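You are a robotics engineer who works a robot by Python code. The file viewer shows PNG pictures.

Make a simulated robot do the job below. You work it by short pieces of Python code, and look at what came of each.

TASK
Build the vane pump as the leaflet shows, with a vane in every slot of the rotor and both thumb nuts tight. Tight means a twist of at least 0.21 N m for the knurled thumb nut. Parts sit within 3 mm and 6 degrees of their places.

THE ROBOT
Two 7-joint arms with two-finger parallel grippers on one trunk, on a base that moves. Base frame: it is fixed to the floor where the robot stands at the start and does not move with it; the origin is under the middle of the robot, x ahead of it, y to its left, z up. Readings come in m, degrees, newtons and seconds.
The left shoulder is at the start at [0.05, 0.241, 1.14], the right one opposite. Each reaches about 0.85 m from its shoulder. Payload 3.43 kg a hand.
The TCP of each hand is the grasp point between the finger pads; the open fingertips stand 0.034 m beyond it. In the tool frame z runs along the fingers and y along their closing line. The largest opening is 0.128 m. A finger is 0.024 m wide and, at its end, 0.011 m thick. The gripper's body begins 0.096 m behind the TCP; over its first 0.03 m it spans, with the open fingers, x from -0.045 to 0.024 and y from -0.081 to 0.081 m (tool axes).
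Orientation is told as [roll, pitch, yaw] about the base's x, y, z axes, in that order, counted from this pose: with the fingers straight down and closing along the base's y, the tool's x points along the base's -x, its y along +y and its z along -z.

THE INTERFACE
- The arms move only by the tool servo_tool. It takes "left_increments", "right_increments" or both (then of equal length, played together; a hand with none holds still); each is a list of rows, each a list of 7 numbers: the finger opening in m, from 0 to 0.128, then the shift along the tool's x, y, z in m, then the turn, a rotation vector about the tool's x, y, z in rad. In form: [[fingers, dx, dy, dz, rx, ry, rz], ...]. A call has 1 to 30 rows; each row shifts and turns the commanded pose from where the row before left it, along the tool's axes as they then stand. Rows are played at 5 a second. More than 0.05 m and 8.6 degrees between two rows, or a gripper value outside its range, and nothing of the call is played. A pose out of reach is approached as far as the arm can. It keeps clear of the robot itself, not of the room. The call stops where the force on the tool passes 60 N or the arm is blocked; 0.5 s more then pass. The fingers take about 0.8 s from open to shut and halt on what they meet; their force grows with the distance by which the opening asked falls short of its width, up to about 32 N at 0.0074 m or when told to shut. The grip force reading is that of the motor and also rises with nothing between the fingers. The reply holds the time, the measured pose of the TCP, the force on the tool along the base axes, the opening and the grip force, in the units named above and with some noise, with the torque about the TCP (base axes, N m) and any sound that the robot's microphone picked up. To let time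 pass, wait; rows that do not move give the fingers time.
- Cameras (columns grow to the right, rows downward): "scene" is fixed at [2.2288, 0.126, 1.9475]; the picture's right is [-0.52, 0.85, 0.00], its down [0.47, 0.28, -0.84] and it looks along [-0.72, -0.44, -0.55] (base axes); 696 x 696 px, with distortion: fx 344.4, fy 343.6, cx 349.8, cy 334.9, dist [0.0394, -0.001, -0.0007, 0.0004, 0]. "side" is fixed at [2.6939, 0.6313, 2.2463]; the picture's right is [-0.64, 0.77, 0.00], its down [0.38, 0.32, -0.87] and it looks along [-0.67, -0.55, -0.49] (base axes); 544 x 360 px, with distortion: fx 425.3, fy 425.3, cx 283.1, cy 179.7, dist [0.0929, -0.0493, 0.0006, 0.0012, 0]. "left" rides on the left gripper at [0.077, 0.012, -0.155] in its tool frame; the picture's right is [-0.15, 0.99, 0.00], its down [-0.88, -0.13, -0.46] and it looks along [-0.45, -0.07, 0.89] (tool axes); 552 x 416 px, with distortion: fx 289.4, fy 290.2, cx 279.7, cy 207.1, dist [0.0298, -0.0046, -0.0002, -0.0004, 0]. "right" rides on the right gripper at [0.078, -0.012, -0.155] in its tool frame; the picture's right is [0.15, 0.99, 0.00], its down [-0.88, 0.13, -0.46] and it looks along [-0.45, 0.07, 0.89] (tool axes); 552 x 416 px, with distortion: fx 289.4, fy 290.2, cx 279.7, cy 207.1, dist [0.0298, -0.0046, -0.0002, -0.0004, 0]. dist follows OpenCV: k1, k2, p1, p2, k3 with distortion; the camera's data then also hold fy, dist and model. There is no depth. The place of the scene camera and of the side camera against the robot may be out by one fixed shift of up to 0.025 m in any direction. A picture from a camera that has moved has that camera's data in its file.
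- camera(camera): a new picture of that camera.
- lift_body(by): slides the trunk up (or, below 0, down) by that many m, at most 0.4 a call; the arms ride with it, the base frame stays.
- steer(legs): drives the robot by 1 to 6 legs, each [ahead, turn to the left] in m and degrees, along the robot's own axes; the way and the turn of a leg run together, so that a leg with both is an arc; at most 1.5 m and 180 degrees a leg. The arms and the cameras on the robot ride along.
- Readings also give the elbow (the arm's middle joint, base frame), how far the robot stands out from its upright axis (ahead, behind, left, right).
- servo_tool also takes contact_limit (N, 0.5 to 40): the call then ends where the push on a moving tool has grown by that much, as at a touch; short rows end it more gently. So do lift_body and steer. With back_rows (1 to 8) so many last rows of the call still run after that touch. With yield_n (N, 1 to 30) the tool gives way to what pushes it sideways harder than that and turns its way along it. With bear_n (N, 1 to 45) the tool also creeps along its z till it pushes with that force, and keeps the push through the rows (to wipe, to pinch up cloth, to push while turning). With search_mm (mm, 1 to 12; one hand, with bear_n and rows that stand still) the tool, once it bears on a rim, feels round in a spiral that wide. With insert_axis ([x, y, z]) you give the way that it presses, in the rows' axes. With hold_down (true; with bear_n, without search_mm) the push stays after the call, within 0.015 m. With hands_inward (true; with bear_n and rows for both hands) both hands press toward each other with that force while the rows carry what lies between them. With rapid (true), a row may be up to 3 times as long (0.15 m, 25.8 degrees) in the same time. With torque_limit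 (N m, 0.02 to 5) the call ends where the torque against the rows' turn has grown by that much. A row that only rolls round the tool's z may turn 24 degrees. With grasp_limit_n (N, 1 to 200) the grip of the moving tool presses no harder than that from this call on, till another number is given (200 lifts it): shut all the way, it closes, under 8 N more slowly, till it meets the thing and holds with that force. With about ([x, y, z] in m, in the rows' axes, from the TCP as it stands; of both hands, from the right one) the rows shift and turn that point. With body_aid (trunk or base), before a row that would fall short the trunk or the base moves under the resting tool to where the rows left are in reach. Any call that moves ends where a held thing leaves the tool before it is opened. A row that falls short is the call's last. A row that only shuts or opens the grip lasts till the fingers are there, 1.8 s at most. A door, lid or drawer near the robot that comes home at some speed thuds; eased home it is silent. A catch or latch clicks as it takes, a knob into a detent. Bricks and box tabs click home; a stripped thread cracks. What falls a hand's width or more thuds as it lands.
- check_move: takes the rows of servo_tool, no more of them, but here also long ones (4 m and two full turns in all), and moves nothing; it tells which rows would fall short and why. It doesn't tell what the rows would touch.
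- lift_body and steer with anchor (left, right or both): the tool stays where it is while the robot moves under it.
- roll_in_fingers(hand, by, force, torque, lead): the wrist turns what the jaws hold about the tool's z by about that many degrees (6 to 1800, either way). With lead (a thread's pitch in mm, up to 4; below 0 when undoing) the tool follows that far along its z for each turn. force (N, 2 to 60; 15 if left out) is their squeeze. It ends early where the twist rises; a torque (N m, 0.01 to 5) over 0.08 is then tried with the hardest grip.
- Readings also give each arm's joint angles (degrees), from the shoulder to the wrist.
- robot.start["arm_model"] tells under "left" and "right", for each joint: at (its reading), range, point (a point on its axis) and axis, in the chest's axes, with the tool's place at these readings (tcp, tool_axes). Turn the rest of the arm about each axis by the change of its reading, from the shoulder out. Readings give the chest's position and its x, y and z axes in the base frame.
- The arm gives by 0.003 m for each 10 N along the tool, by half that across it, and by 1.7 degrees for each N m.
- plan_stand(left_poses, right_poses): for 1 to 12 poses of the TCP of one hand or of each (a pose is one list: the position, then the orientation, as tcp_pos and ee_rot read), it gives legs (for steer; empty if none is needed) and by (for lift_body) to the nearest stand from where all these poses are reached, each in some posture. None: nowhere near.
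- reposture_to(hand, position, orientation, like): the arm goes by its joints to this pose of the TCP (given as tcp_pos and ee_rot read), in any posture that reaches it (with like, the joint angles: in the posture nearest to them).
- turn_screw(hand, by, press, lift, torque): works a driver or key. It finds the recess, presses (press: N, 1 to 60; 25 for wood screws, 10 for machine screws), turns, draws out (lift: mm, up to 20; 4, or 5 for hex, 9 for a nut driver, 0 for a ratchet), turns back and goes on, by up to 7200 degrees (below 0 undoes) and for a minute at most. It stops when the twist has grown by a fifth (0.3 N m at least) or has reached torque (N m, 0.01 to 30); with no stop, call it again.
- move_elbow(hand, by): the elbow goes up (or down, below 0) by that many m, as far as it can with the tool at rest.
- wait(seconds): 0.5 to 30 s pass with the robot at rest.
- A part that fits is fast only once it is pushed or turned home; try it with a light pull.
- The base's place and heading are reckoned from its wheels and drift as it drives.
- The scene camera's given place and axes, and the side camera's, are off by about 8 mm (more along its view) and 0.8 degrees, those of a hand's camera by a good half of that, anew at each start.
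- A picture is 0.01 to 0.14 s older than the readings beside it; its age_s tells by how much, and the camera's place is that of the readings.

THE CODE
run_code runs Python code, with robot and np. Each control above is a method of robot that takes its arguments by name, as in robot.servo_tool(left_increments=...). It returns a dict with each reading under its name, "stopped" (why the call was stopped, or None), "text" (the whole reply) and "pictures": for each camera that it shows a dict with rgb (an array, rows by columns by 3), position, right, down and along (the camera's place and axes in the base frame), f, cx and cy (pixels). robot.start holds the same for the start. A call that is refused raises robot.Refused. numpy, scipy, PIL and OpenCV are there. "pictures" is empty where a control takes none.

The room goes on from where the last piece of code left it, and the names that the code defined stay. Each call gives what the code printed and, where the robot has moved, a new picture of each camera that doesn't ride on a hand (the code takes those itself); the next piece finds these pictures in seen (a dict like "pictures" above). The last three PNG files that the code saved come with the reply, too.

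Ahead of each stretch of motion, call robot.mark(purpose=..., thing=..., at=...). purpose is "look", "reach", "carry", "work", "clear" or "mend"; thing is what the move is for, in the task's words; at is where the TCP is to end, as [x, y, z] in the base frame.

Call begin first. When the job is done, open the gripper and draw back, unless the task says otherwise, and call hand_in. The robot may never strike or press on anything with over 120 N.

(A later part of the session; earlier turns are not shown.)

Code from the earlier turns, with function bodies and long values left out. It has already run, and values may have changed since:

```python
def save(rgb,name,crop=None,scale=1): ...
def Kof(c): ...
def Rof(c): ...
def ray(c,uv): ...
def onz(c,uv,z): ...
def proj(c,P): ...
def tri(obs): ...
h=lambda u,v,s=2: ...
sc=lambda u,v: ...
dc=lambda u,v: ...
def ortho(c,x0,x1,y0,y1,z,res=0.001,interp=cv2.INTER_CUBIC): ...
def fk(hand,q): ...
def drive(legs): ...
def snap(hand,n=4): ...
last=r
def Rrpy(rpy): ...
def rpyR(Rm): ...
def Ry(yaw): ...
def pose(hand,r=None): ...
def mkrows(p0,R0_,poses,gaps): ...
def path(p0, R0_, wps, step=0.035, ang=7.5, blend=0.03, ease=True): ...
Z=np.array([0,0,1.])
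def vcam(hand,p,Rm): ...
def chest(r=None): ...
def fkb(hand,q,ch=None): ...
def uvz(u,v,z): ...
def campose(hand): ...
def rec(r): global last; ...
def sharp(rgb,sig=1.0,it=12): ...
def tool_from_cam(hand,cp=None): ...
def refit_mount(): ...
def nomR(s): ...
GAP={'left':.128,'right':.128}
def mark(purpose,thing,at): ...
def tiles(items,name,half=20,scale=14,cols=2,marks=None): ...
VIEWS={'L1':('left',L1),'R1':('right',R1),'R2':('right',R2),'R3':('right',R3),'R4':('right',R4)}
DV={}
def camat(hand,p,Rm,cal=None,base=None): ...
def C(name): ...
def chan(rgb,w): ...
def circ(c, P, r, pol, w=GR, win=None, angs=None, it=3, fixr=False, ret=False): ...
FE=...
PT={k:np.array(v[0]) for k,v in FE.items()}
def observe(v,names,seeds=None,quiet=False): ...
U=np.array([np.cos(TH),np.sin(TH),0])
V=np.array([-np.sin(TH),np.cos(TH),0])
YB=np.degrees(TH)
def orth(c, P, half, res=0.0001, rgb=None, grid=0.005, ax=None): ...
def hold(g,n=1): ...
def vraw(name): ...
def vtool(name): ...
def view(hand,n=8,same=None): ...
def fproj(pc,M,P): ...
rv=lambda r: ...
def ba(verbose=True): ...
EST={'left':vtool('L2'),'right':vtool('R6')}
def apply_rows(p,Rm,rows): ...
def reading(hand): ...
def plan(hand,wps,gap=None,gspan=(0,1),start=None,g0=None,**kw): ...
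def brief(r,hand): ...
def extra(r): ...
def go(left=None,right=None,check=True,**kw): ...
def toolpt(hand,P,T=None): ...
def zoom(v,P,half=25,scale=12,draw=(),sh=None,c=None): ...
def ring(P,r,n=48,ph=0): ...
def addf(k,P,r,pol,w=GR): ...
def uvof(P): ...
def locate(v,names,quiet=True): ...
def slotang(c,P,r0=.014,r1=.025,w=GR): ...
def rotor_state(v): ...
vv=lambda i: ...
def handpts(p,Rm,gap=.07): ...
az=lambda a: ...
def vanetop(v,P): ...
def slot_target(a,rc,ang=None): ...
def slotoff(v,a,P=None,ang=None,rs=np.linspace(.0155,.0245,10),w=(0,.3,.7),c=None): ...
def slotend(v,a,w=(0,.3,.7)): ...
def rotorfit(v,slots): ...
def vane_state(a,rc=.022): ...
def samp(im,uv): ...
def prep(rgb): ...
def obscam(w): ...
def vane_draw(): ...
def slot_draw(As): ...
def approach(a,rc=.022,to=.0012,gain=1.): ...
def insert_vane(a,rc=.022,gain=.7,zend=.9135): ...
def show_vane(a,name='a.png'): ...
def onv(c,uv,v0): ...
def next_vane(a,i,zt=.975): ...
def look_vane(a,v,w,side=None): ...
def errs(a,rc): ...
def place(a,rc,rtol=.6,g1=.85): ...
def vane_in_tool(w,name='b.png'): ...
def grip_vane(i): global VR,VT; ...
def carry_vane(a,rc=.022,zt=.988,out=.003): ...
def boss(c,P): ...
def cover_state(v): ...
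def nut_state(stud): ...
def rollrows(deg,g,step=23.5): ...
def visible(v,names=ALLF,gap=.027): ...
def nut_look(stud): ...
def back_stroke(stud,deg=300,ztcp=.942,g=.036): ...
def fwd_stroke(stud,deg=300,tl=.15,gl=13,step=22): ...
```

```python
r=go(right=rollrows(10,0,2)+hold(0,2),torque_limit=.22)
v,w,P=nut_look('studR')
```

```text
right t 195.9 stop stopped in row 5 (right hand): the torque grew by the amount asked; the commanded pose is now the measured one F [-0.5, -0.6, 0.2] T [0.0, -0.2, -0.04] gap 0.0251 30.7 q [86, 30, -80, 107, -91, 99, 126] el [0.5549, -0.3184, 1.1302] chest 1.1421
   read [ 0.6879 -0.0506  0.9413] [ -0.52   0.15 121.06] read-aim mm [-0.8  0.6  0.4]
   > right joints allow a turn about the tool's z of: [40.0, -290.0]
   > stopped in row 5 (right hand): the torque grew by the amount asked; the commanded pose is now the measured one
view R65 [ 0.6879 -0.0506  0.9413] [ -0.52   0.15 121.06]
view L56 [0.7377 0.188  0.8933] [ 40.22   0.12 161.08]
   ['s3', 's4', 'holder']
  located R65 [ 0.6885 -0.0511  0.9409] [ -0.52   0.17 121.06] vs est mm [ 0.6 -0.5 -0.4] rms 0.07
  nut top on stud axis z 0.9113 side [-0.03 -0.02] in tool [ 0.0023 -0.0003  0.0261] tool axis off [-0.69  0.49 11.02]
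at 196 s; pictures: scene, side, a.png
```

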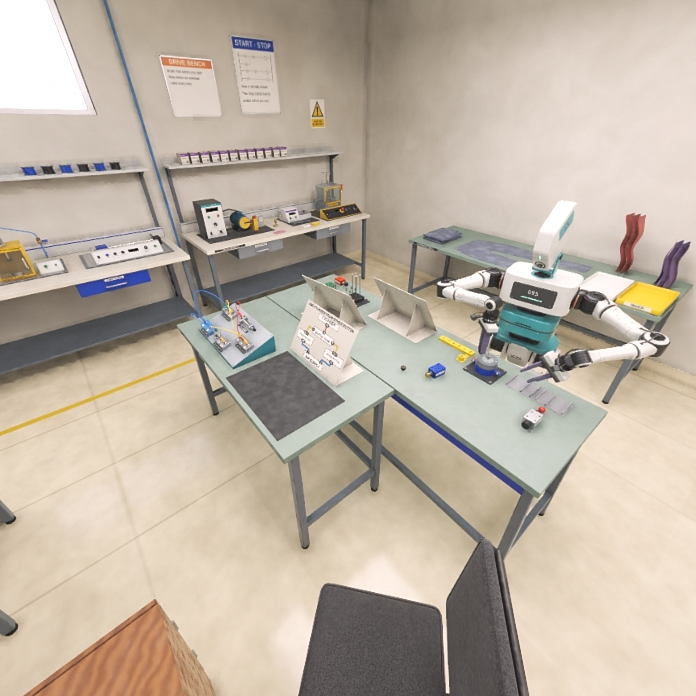

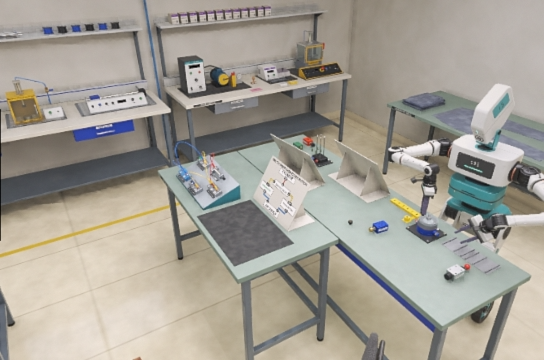

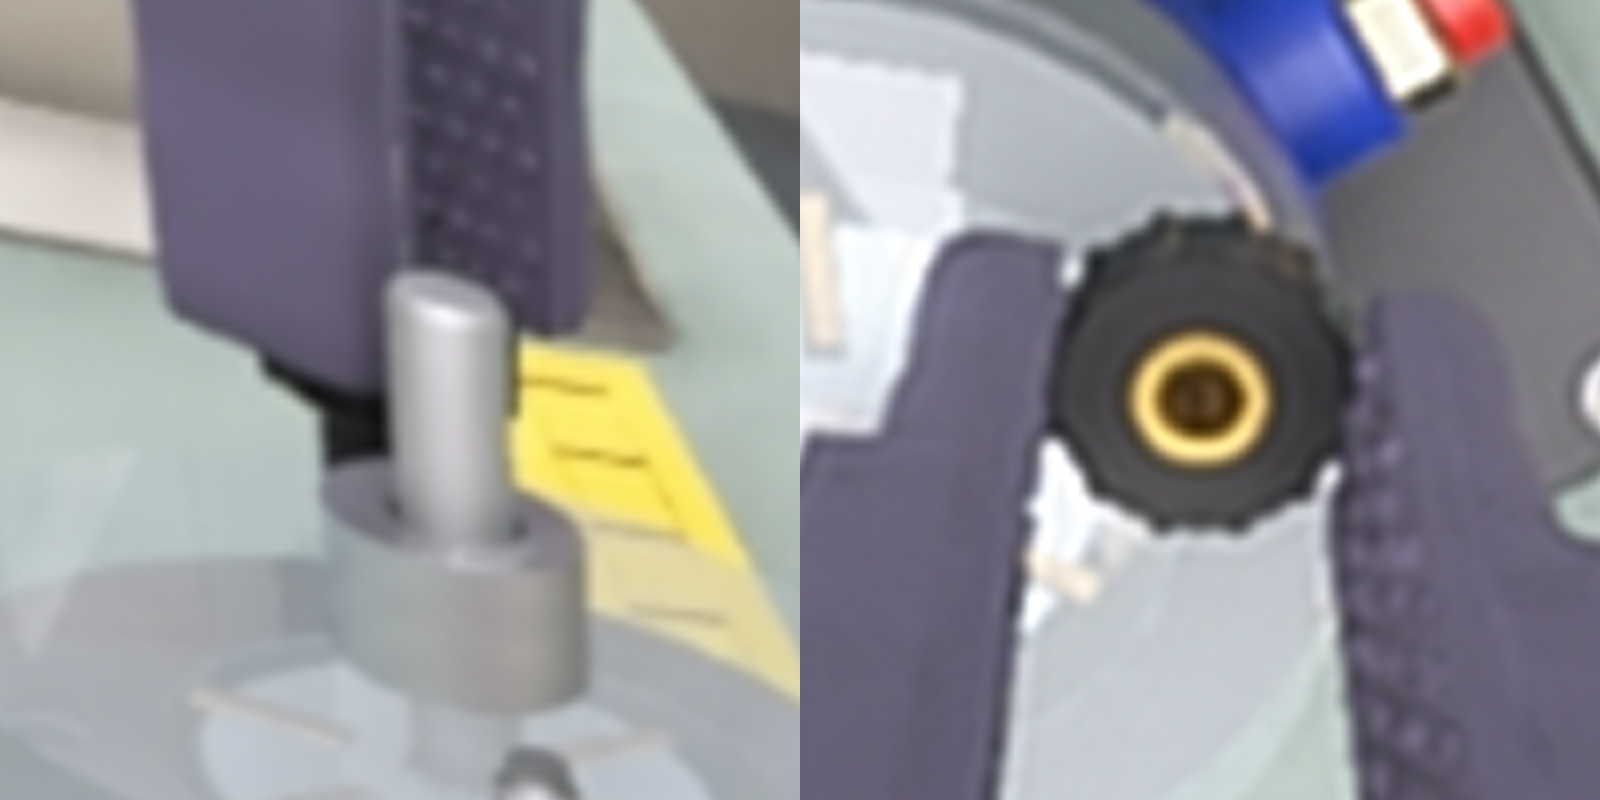

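```python
r=go(right=rollrows(8,0,.8),torque_limit=.34)
v,w,P=nut_look('studR')
```

```text
right t 196.9 stop stopped in row 3 (right hand): the torque grew by the amount asked; the commanded pose is now the measured one F [-0.1, 0.4, 0.5] T [0.04, -0.17, -0.06] gap 0.0251 30.7 q [86, 30, -80, 107, -91, 99, 127] el [0.5549, -0.3184, 1.1302] chest 1.142
   read [ 0.688  -0.0517  0.9406] [ -0.46   0.2  120.81] read-aim mm [-0.4 -0.6 -0.3]
   > right joints allow a turn about the tool's z of: [40.0, -290.0]
   > stopped in row 3 (right hand): the torque grew by the amount asked; the commanded pose is now the measured one
view R66 [ 0.688  -0.0517  0.9406] [ -0.46   0.2  120.81]
view L57 [0.7376 0.1881 0.8934] [ 40.21   0.12 161.09]
   ['s3', 's4', 'holder']
  located R66 [ 0.6886 -0.051   0.9408] [ -0.48   0.2  120.78] vs est mm [0.5 0.7 0.2] rms 0.06
  nut top on stud axis z 0.9112 side [0.05 0.04] in tool [ 0.0023 -0.0003  0.0261] tool axis off [-0.61  0.55 10.94]
at 197 s; pictures: scene, side, a.png
```

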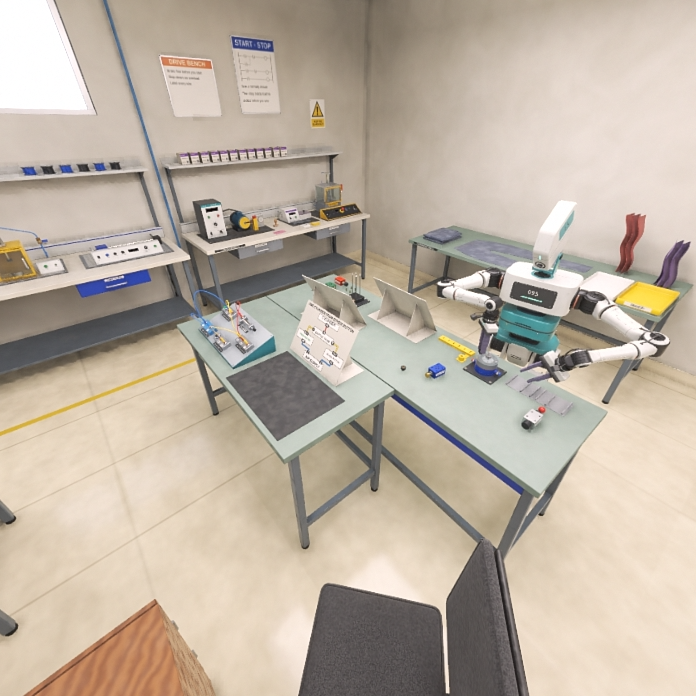

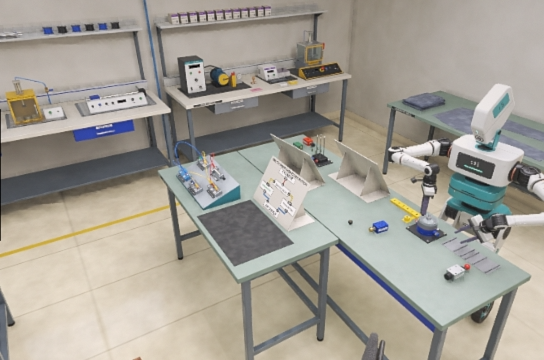

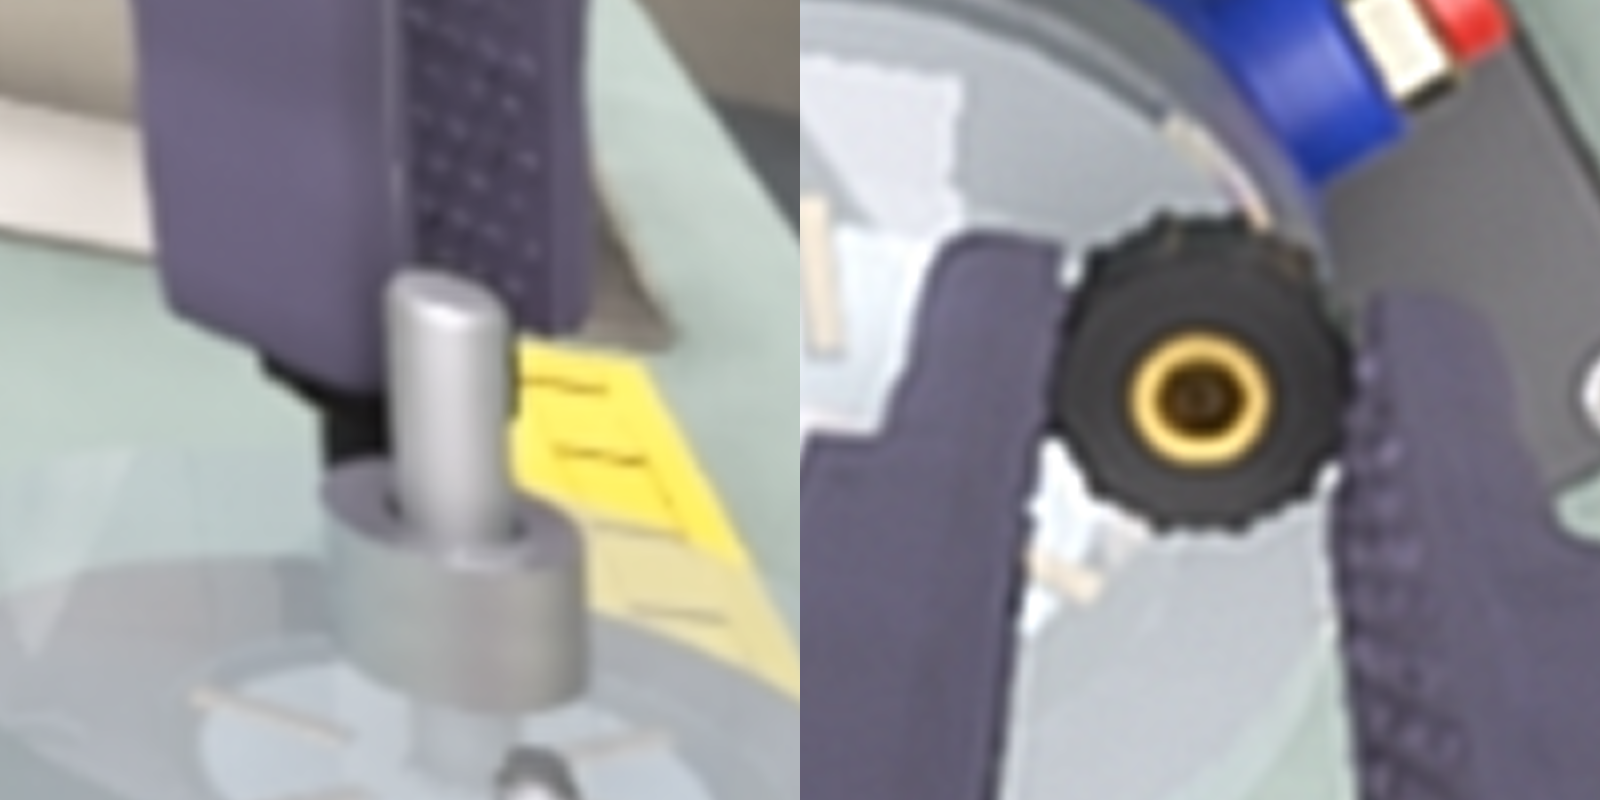

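```python
c=C('R1');N2=circ(c,onz(c,h(289,537),.822),*FE['nut1'][1:])[0];print('nut2',N2,uvof(N2))
A=uvz(.5571,-.176,.8054);n_=np.cross(V,U*(.6618-.5571)+Z*(.9855-.8054))
for q in ((415,340),(900,362),(1295,383),(216,430)):
    o,d=ray(C('R2'),(551-(q[0]-1)/3,415-(q[1]-1)/3));print(uvof(o+d*((A-o)@n_)/(d@n_)))
print('shoulder',uvof(fkb('right',last['right_joint angles'])[2][1]),'elbow',uvof(np.array(last['right_elbow'])),last['robot x, y, heading'])
print('throttle',[uvof(PT[k]) for k in ('t2','t4')])
print(robot.plan_stand(right_poses=[[*N2[:2],.848,0,0,-110],[*N2[:2],.95,0,0,-110],[*PT['studL'][:2],.94,0,0,30]])['text'])
```

```text
nut2 [ 0.9118 -0.3728  0.822 ] [ 0.9833 -0.0579  0.822 ]
[ 0.708  -0.2398  1.0651]
[ 0.7092 -0.4232  1.067 ]
[ 0.7089 -0.6005  1.0665]
[ 0.69   -0.1753  1.034 ]
shoulder [ 0.3319 -0.0339  1.142 ] elbow [ 0.6281 -0.1218  1.1302] [0.2881, 0.109, -8.8]
throttle [array([0.853 , 0.0572, 0.8402]), array([0.8933, 0.0523, 0.8402])]
legs: [[0.0, -90.0], [0.15, 0.0], [0.0, 150.0]]
by: 0.0
at 197 s; pictures: scene, side
```

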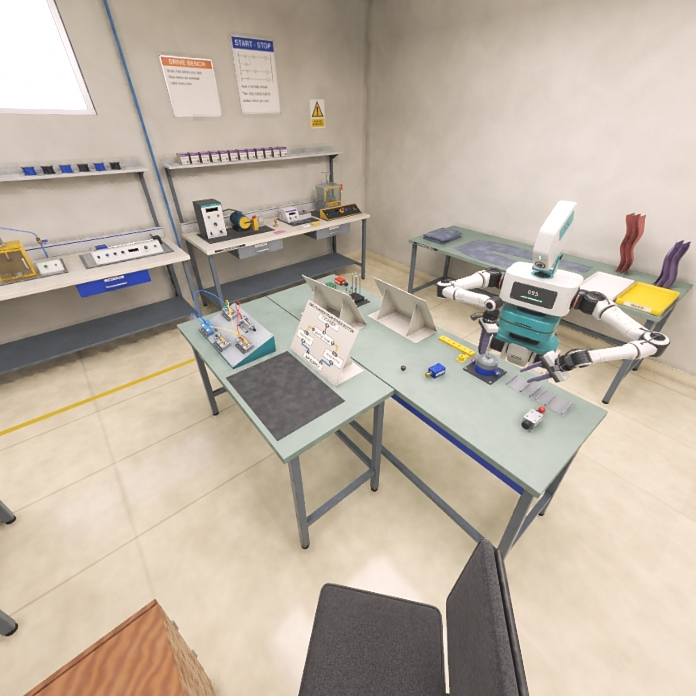

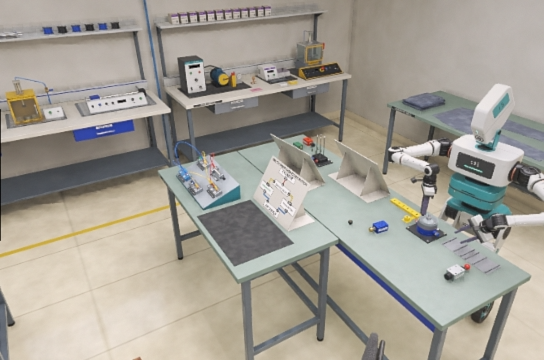

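```python
p0,R0_=EST['right']
mark("clear","thumb nut",p0+Z*.04);go(right=hold(.036,2))
pm=uvz(.76,.16,.985)
mark("reach","second thumb nut",np.r_[N2[:2],.848])
go(right=plan('right',[(p0+Z*.035,R0_),(pm,Ry(YB+175))],step=.02,blend=.015))
r=rec(robot.move_elbow(hand="right",by=.13));brief(r,'right');extra(r)
r=rec(robot.steer(legs=[[.047,7]],anchor="left"));brief(r,'right');brief(r,'left');extra(r);print(r['robot x, y, heading'])
EST['right']=reading('right');EST['left']=reading('left')
print(uvof(EST['right'][0]),rpyR(EST['right'][1]),'shoulder',uvof(fkb('right',last['right_joint angles'])[2][1]),'elbow',uvof(np.array(last['right_elbow'])))
v=view('right');save(VIEWS[v][1]['rgb'],'r.png',scale=2)
```

```text
right t 197.8 stop None F [-0.4, 0.9, 0.6] T [-0.02, -0.02, 0.05] gap 0.0362 0.0 q [86, 30, -80, 107, -91, 99, 127] el [0.5549, -0.3184, 1.1302] chest 1.142
   read [ 0.6881 -0.0517  0.9406] [ -0.46   0.2  120.82] read-aim mm [-0.5 -0.7 -0.2]
   > right joints allow a turn about the tool's z of: [40.0, -290.0]
right t 199.9 stop None F [0.4, 0.9, -0.3] T [0.01, 0.0, 0.0] gap 0.0362 0.0 q [93, 27, -81, 85, -88, 101, 73] el [0.5656, -0.3036, 1.1653] chest 1.1439
   read [ 0.7707 -0.094   0.9852] [  0.06   0.16 156.23] read-aim mm [-0.2  0.4  0.2]
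   > right joints allow a turn about the tool's z of: [100.0, -240.0]
right t 201.3 stop None F [-0.9, 0.4, 0.6] T [-0.03, 0.01, -0.01] gap 0.0362 0.2 q [122, 21, -124, 85, -57, 74, 65] el [0.5406, -0.2694, 1.289] chest 1.1434
right t 203.2 stop None F [0.4, -0.5, -0.2] T [0.0, 0.0, -0.01] gap 0.0362 0.1 q [122, 21, -123, 85, -58, 75, 65] el [0.6334, -0.2464, 1.2874] chest 1.1422
left t 203.2 stop None F [0.3, 0.6, -0.3] T [0.03, 0.01, -0.01] gap 0.0462 0.0 q [80, 52, -90, 106, -63, 62, 27] el [0.6052, 0.5697, 1.1045] chest 1.1422
[0.3377, 0.1019, -1.8]
[0.807  0.2345 0.984 ] [  0.1233   0.012  163.4418] shoulder [ 0.4051 -0.0088  1.1422] elbow [ 0.679  -0.0283  1.2874]
view R67 [ 0.8394 -0.0391  0.984 ] [  0.12   0.01 163.44]
at 203 s; pictures: scene, side, r.png
```

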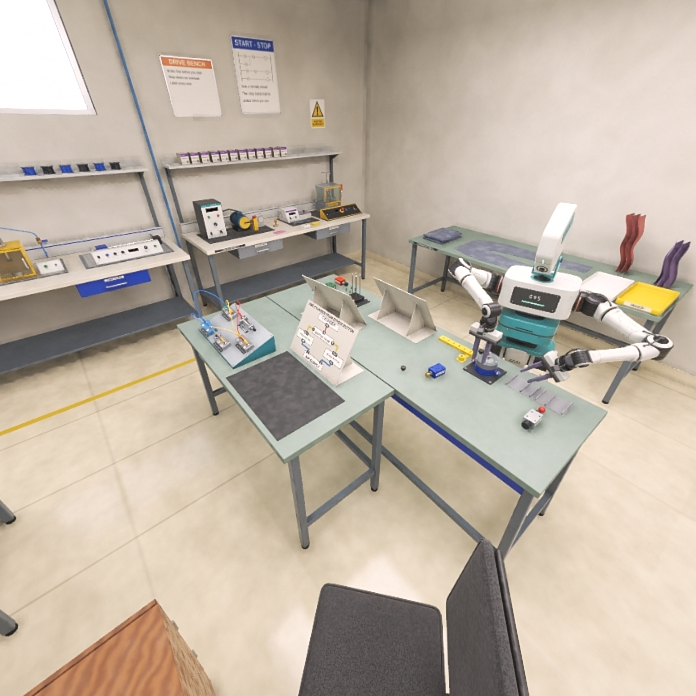

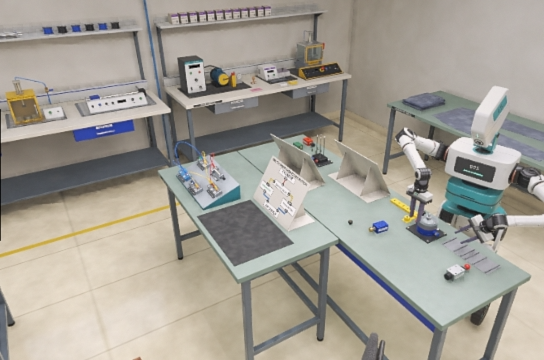

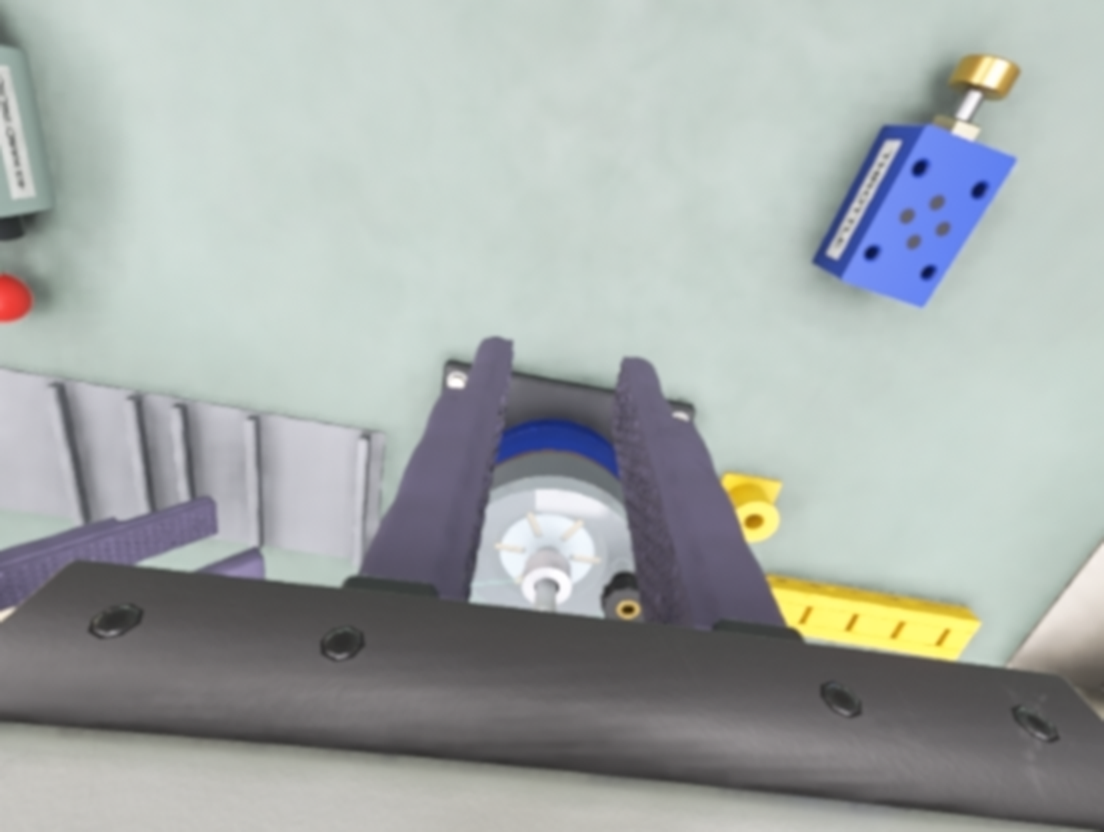

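```python
locate('R67',['t1','t2','t3','t4','s3','holder']);print(DV['R67'])
go(right=plan('right',[(uvz(.94,.10,.975),Ry(YB+235)),(np.r_[N2[:2],.92],Ry(YB+280))],gap=.044,step=.03,blend=.06))
print('elbow',uvof(np.array(last['right_elbow'])))
v=view('right');save(VIEWS[v][1]['rgb'],'r.png',scale=2)
Q=circ(C(v),N2,*FE['nut1'][1:]);print(Q,N2)
```

```text
dropped ['s3']
  located R67 [ 0.8394 -0.0374  0.9835] [  0.07   0.02 163.43] vs est mm [-0.   1.7 -0.5] rms 0.09
[-0.      0.0017 -0.0005  0.0008 -0.0004 -0.0002]
right t 206.6 stop None F [-0.4, 0.3, 0.3] T [0.02, -0.02, -0.04] gap 0.0444 0.0 q [101, 41, -116, 42, -70, 84, -85] el [0.6161, -0.3365, 1.1813] chest 1.1422
   read [ 0.9135 -0.3734  0.9202] [ -0.07  -0.   -98.63] read-aim mm [ 1.8 -0.6  0.2]
   > right joints allow a turn about the tool's z of: [260.0, -80.0]
elbow [ 0.6918 -0.1192  1.1813]
view R68 [ 0.9135 -0.3734  0.9202] [ -0.07  -0.   -98.63]
(array([ 0.9128, -0.3745,  0.822 ]), np.float64(0.006038897917171171), np.float64(0.0011667459204984729)) [ 0.9118 -0.3728  0.822 ]
at 207 s; pictures: scene, side, r.png
```

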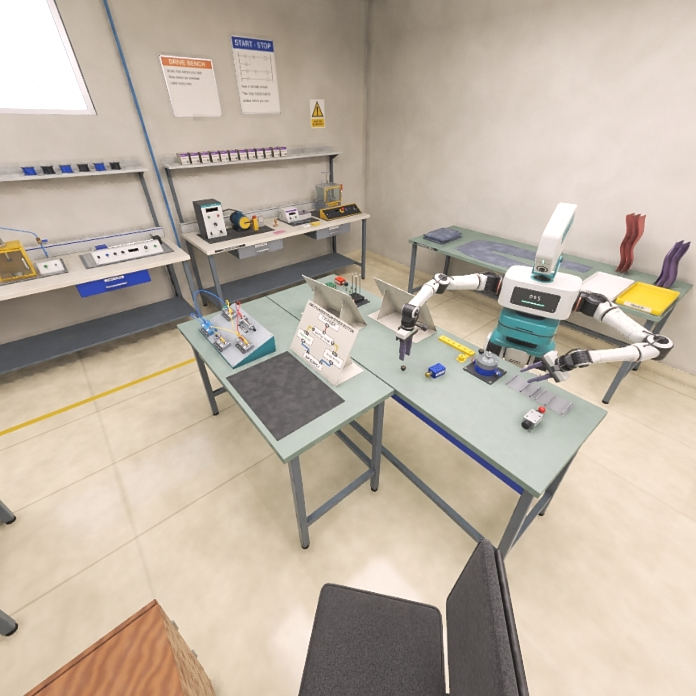

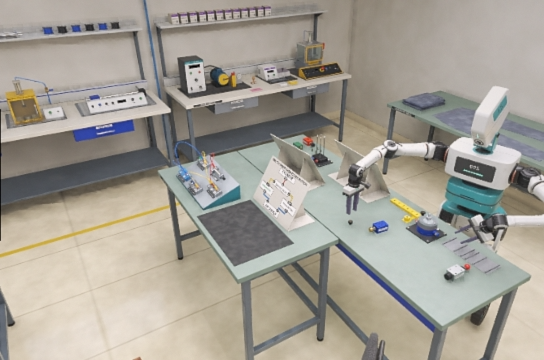

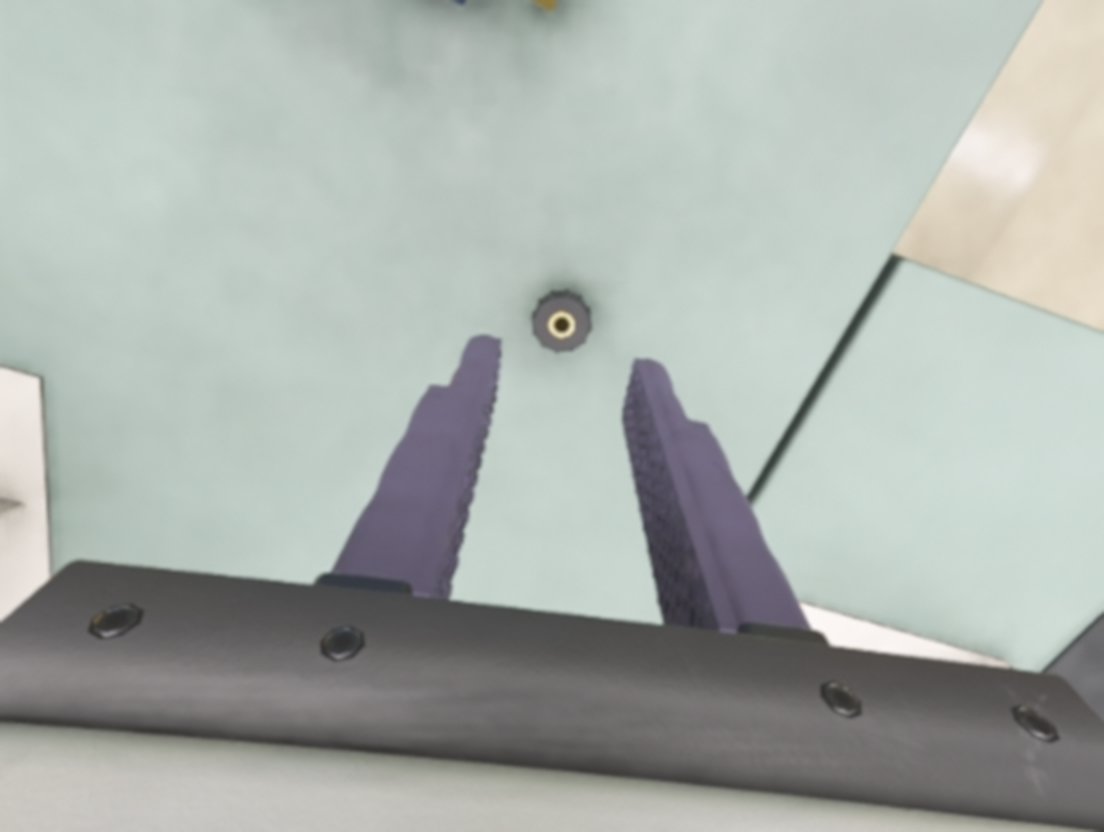

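```python
import inspect
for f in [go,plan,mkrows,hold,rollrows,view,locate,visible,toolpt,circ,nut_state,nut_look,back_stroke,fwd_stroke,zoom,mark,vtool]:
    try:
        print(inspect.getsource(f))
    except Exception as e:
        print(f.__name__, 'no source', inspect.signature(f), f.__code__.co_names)
print(FE)
print(PT)
print(Q, N2, EST, GAP)
v=view('right'); print(v)
save(VIEWS[v][1]['rgb'],'a.png')
```

```text
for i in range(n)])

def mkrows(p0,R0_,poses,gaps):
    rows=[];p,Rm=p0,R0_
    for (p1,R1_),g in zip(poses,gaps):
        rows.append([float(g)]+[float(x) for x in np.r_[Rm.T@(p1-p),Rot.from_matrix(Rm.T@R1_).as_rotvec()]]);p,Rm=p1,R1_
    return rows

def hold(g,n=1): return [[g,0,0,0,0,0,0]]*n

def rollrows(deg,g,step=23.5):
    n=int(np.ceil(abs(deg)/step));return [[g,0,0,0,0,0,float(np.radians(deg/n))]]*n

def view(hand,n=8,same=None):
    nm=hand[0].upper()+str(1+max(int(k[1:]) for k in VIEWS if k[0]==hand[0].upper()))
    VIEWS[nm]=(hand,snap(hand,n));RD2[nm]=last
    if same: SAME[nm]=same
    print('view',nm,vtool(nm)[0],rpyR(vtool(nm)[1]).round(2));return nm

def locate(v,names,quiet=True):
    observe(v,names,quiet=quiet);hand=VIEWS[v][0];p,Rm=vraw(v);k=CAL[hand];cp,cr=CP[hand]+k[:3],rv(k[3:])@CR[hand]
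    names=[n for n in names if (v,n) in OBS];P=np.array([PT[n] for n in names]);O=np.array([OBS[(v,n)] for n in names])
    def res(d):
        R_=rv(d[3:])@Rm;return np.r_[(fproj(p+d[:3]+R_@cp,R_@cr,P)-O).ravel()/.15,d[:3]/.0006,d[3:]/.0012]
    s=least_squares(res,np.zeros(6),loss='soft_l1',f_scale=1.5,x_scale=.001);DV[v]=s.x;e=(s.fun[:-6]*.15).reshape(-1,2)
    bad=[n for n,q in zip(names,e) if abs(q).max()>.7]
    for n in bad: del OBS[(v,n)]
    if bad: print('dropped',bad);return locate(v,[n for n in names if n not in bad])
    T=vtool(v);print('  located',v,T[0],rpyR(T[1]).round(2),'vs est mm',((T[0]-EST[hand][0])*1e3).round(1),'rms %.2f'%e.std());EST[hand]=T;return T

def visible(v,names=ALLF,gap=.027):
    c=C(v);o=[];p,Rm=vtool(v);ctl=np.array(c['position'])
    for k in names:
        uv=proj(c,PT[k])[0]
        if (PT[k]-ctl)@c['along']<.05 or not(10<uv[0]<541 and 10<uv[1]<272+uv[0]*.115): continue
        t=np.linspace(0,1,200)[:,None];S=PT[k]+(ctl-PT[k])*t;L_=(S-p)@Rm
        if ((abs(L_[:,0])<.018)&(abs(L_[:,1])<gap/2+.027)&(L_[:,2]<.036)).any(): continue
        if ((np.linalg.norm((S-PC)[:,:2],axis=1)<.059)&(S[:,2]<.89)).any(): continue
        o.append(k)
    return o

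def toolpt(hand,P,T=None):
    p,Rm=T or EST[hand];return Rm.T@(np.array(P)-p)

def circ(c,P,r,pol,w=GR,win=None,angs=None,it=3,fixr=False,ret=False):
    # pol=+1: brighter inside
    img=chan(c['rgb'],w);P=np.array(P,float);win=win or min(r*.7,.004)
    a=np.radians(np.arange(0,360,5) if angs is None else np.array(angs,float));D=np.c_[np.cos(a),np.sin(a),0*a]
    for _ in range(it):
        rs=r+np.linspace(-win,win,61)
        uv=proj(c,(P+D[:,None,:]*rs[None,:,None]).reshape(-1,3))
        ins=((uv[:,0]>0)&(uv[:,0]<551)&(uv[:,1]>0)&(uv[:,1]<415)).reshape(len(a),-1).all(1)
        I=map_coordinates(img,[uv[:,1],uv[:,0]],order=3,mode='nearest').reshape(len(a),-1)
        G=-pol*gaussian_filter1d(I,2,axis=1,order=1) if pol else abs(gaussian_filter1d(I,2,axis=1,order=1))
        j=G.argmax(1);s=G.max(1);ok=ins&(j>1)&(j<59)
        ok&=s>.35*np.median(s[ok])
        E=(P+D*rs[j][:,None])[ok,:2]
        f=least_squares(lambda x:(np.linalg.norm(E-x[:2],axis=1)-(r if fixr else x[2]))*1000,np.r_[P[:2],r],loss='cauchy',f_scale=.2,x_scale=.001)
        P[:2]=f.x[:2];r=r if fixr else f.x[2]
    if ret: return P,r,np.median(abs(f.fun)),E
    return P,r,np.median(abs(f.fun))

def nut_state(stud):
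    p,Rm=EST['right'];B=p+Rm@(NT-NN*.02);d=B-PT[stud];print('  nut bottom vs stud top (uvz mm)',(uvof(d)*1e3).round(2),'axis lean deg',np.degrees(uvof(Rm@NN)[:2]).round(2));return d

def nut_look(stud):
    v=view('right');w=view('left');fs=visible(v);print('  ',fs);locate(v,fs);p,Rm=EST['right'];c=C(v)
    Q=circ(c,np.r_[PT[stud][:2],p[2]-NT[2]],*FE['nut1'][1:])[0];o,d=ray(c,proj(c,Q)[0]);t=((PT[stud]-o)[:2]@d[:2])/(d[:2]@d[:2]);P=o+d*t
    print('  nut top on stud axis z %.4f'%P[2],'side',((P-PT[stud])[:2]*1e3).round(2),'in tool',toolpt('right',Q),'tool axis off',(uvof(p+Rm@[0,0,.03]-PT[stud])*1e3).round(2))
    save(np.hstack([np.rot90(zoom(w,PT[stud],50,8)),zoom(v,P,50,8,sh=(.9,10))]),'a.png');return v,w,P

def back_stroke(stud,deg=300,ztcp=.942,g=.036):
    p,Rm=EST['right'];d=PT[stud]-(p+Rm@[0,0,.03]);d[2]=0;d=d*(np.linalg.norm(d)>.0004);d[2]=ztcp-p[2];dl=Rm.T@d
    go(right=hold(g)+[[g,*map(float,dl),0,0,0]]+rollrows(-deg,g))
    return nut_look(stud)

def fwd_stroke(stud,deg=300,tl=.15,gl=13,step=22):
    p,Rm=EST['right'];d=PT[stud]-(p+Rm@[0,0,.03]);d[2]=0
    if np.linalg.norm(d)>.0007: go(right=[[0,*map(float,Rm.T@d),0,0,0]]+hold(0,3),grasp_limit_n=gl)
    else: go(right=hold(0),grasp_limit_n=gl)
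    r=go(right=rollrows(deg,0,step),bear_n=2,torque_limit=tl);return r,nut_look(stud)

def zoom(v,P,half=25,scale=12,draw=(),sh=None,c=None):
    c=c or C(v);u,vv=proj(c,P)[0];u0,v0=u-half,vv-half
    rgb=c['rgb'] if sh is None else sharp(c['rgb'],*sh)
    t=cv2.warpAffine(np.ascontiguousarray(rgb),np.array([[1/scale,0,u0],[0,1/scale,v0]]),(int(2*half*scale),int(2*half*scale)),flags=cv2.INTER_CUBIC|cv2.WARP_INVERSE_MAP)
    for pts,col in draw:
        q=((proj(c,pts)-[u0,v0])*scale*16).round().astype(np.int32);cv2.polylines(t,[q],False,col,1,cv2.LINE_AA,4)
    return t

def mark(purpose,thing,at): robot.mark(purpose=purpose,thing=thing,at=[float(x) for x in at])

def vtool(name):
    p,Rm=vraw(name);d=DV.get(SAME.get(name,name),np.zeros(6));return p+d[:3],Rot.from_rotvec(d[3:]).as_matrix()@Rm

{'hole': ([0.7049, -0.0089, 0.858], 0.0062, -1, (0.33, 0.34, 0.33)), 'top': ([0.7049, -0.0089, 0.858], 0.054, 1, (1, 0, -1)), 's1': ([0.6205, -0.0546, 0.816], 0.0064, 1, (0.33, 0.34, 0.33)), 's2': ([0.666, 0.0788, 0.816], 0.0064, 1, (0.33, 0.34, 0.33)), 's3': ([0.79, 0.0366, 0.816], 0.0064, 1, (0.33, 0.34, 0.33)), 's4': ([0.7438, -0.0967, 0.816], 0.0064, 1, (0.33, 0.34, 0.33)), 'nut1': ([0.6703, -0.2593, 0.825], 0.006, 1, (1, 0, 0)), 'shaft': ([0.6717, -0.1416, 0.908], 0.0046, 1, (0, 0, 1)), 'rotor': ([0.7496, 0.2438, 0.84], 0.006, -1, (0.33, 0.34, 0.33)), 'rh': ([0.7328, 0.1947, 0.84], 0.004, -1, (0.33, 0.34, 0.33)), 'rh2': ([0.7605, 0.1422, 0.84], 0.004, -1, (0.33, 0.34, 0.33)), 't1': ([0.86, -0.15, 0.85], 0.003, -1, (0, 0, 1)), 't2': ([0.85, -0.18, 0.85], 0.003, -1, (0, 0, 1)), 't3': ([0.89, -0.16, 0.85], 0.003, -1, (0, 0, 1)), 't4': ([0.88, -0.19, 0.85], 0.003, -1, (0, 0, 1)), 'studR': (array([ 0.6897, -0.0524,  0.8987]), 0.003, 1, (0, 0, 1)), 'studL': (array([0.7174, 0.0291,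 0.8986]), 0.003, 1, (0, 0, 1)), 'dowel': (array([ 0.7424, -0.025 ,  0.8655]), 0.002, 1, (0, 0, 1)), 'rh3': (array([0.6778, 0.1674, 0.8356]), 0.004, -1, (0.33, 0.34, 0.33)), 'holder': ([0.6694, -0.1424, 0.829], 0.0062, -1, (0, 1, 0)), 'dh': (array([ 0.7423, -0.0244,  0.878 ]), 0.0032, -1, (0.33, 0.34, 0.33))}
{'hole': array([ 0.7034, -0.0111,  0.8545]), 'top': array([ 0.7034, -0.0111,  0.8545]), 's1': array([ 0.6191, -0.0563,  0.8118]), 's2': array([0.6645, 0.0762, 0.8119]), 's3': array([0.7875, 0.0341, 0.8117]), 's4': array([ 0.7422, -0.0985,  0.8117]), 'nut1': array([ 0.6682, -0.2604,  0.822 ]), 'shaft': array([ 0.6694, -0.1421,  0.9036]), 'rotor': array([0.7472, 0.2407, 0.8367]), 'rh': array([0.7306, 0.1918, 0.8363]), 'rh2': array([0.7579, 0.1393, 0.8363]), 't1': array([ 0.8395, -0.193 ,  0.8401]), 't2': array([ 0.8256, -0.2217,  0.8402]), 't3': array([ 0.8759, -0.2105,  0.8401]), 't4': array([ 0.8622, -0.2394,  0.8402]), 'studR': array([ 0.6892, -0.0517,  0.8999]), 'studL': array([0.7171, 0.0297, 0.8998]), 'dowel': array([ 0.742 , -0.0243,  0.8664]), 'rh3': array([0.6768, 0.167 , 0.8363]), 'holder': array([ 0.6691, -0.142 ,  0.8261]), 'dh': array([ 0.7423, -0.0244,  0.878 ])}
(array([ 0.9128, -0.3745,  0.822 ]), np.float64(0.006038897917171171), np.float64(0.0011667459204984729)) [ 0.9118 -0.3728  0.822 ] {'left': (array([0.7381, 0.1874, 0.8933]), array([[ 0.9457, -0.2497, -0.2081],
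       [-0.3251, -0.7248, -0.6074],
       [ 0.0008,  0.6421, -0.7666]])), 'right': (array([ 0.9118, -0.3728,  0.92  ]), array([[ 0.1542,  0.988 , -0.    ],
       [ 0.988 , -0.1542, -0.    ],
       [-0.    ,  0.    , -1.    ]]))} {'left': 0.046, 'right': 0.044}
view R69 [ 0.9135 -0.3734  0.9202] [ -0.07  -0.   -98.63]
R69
at 207 s; pictures: a.png
```

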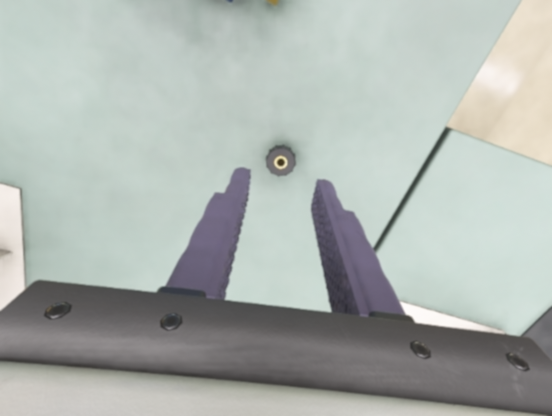

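```python
print(last['text'])
EST['right']=vtool('R69')
Q=circ(C('R69'),Q[0],*FE['nut1'][1:]);print(Q)
rows=plan('right',[(np.r_[Q[0][:2],.848],Ry(-98.6))],gap=.036)
print(np.round(rows,4))
print(robot.check_move(right_increments=rows)['text'])
```

```text
t: 206.6
left_tcp_pos: [0.7381, 0.1872, 0.8932]
left_ee_rot: [39.9, 0.1, 161.0]
left_ft_force: [0.1, 0.0, -0.7]
left_torque: [0.0, 0.04, 0.01]
left_finger_gap: 0.0462
left_grip_force: 0.1
left_joint angles: [79.6, 52.2, -89.5, 106.4, -63.3, 62.3, 26.9]
left_elbow: [0.6057, 0.5668, 1.1068]
right_tcp_pos: [0.9134, -0.3727, 0.92]
right_ee_rot: [-0.1, 0.0, -98.6]
right_ft_force: [-0.4, 0.3, 0.3]
right_torque: [0.02, -0.02, -0.04]
right_finger_gap: 0.0444
right_grip_force: 0.0
right_joint angles: [101.2, 41.0, -116.4, 42.5, -70.1, 83.8, -84.8]
right_elbow: [0.6161, -0.3365, 1.1813]
right joints allow a turn about the tool's z of: [260.0, -80.0]
trunk travel left (down, up): [-0.314, 0.087]
robot x, y, heading: [0.3379, 0.1019, -1.8]
stands out: [0.658, 0.28, 0.536, 0.507]
chest position: [0.3381, 0.1033, 1.1422]
chest axes: [[0.9995, -0.0308, -0.0001], [0.0308, 0.9995, 0.0], [0.0001, 0.0, 1.0]]
(array([ 0.9128, -0.3745,  0.822 ]), np.float64(0.006036292025130669), np.float64(0.010434600289294972))
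[[ 0.036  -0.0002 -0.0001  0.012  -0.0002  0.     -0.0001]
 [ 0.036  -0.0004 -0.0002  0.0241 -0.0004  0.     -0.0002]
 [ 0.036  -0.0004 -0.0002  0.0241 -0.0004  0.     -0.0002]
 [ 0.036  -0.0002 -0.0001  0.012  -0.0002  0.     -0.0001]]
every row is in reach
at 207 s; pictures: scene, side
```

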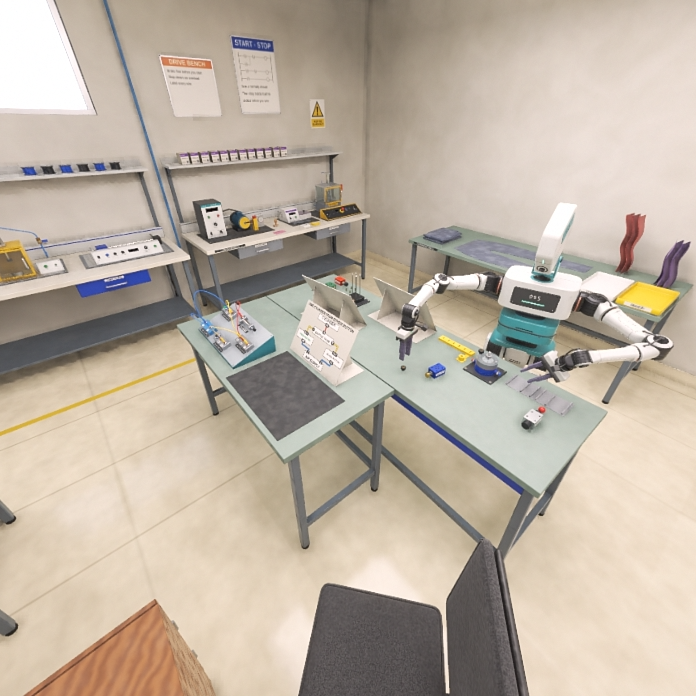

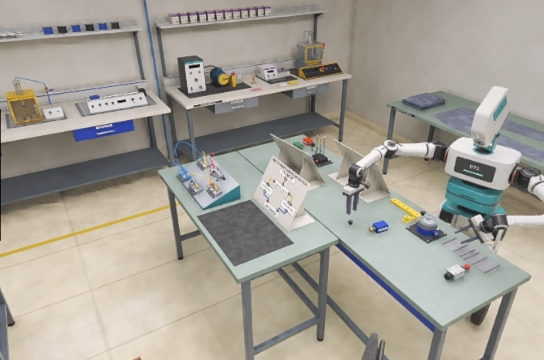

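```python
tg=np.r_[Q[0][:2],.848]
mark("reach","second knurled thumb nut",tg)
r=go(right=plan('right',[(tg,Ry(-98.6))],gap=.036))
v=view('right');EST['right']=vtool(v)
Q=circ(C(v),Q[0],*FE['nut1'][1:]);print(Q,'in tool',toolpt('right',Q[0]))
Qh=circ(C(v),Q[0],.0128,-1);print(Qh)
print('elbow uv',uvof(np.array(r['right_elbow'])))
save(np.hstack([zoom(v,Q[0],50,8,sh=(.9,10))]),'a.png')
```

```text
right t 207.7 stop None F [0.2, -0.3, 0.1] T [0.01, -0.01, -0.03] gap 0.0362 0.0 q [93, 40, -116, 41, -70, 77, -86] el [0.6224, -0.3359, 1.1467] chest 1.1422
   read [ 0.9105 -0.3762  0.8473] [ -0.22   0.05 -98.66] read-aim mm [-2.2 -1.7 -0.7]
   > right joints allow a turn about the tool's z of: [260.0, -80.0]
view R70 [ 0.9105 -0.3762  0.8473] [ -0.22   0.05 -98.66]
(array([ 0.9113, -0.3749,  0.822 ]), np.float64(0.00587943937454872), np.float64(0.012930244257705614)) in tool [0.0014 0.0006 0.0253]
(array([ 0.9114, -0.3733,  0.822 ]), np.float64(0.013939850077745961), np.float64(0.5031342885858139))
elbow uv [ 0.6976 -0.1165  1.1467]
at 208 s; pictures: scene, side, a.png
```

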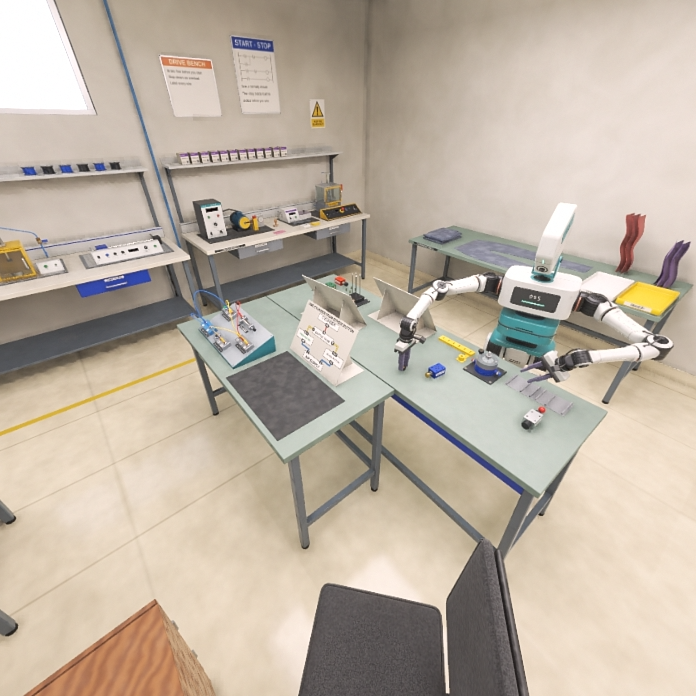

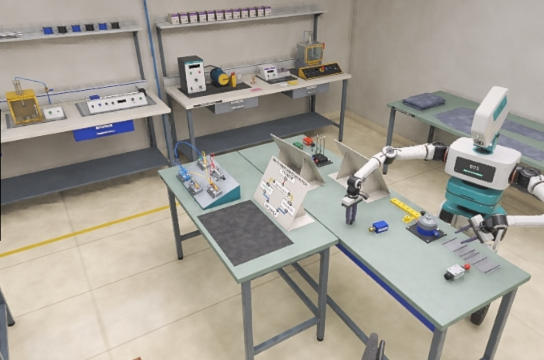

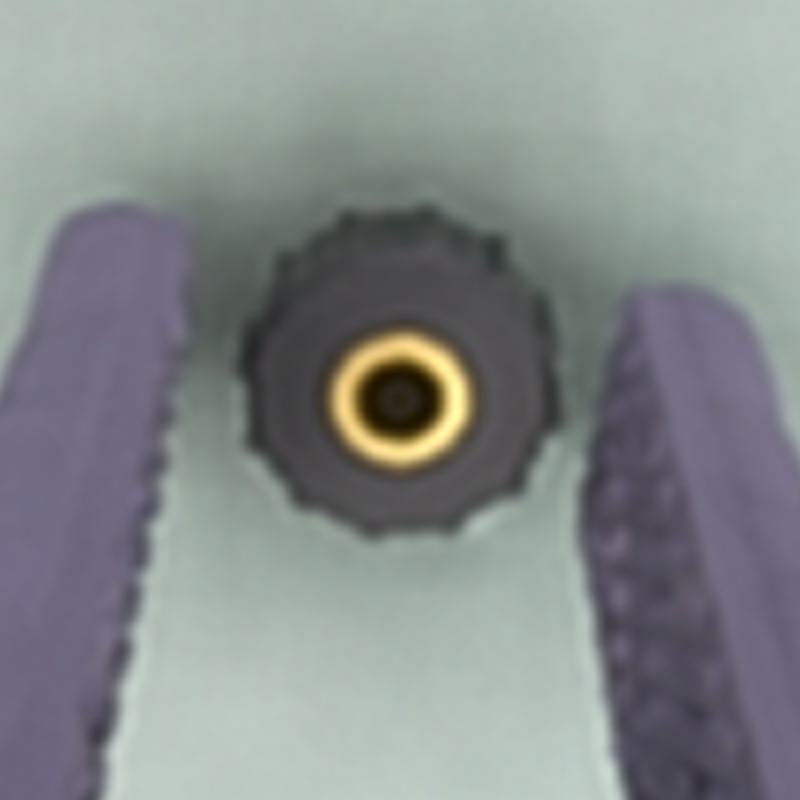

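```python
for k in [k for k in VIEWS if k[0]=='R' and int(k[1:])>=48]:
    p,Rm=vtool(k)
    s=''
    if np.linalg.norm((p-PT['nut1'])[:2])<.02:
        q=circ(C(k),PT['nut1'],*FE['nut1'][1:]);s=(q,toolpt('right',q[0],(p,Rm)),proj(C(k),q[0]))
    if np.linalg.norm((p-N2)[:2])<.02:
        q=circ(C(k),N2,*FE['nut1'][1:]);s=(q,toolpt('right',q[0],(p,Rm)),proj(C(k),q[0]))
    print(k,p,rpyR(Rm).round(1),s)
```

```text
R48 [ 0.668  -0.2601  0.8995] [  0.2  -0.2 -18.9] ((array([ 0.6682, -0.2604,  0.822 ]), np.float64(0.005957594882021206), np.float64(0.010017170694431865)), array([-0.    , -0.0005,  0.0776]), array([[280.5246, 168.4169]]))
R49 [ 0.6677 -0.26    0.8998] [  0.2  -0.2 -19. ] ((array([ 0.6682, -0.2604,  0.822 ]), np.float64(0.005956530369878537), np.float64(0.008300108351329358)), array([-0.0003, -0.0005,  0.0779]), array([[280.4061, 168.5614]]))
R50 [ 0.6686 -0.2609  0.864 ] [  0.3  -0.1 -19. ] ((array([ 0.6681, -0.2603,  0.822 ]), np.float64(0.005882327927041242), np.float64(0.006225193312104065)), array([0.0007, 0.0002, 0.042 ]), array([[281.6247, 183.9466]]))
R51 [ 0.6679 -0.26    0.8482] [-0.1  0.3 -5.9] ((array([ 0.6682, -0.2604,  0.822 ]), np.float64(0.0058520608086822), np.float64(0.01699567211453732)), array([-0.0004, -0.0003,  0.0263]), array([[280.7257, 194.1468]]))
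R52 [ 0.6679 -0.2602  0.8481] [-0.1  0.3 -5.8] ((array([ 0.6682, -0.2603,  0.822 ]), np.float64(0.0058791955251221795), np.float64(0.00825151492015331)), array([-0.0004, -0.    ,  0.0261]), array([[281.1021, 194.2811]]))
R53 [ 0.6878 -0.051   0.9514] [-0.1 -0.1 36.4] 
R54 [ 0.6888 -0.0521  0.9434] [-0.1 -0.1 36.3] 
R55 [ 0.6893 -0.0526  0.9423] [-0.3 -0.2 96.1] 
R56 [ 0.689  -0.0523  0.9407] [ 0.2 -0.1 36.6] 
R57 [ 0.6892 -0.0513  0.9396] [-0.1  0.2 95.9] 
R58 [ 0.6885 -0.0518  0.9419] [-0.   0.1 36.4] 
R59 [ 0.6893 -0.0514  0.941 ] [ 0.1  0.1 96.2] 
R60 [ 0.6894 -0.0514  0.9418] [ 0.  -0.2 36.6] 
R61 [ 0.6892 -0.0512  0.9407] [ 0.   0.2 96.4] 
R62 [ 0.6894 -0.0516  0.9422] [ 0.   0.3 36.6] 
R63 [ 0.6886 -0.0513  0.9411] [ -0.1   0.1 139. ] 
R64 [ 0.6887 -0.0512  0.9409] [ -0.2   0.2 129.4] 
R65 [ 0.6885 -0.0511  0.9409] [ -0.5   0.2 121.1] 
R66 [ 0.6886 -0.051   0.9408] [ -0.5   0.2 120.8] 
R67 [ 0.8394 -0.0374  0.9835] [  0.1   0.  163.4] 
R68 [ 0.9135 -0.3734  0.9202] [ -0.1  -0.  -98.6] ((array([ 0.9128, -0.3745,  0.822 ]), np.float64(0.006038897917171171), np.float64(0.0011667459204984729)), array([-0.0012, -0.0004,  0.0982]), array([[280.3574, 162.0472]]))
R69 [ 0.9135 -0.3734  0.9202] [ -0.1  -0.  -98.6] ((array([ 0.9128, -0.3745,  0.822 ]), np.float64(0.006037355436710988), np.float64(0.010434598735948979)), array([-0.0012, -0.0004,  0.0982]), array([[280.3549, 162.0415]]))
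R70 [ 0.9105 -0.3762  0.8473] [ -0.2   0.  -98.7] ((array([ 0.9113, -0.3749,  0.822 ]), np.float64(0.0058770652558372315), np.float64(0.02130470624554662)), array([0.0014, 0.0007, 0.0253]), array([[282.5376, 192.4426]]))
at 208 s; pictures: none, as the robot has not moved
```

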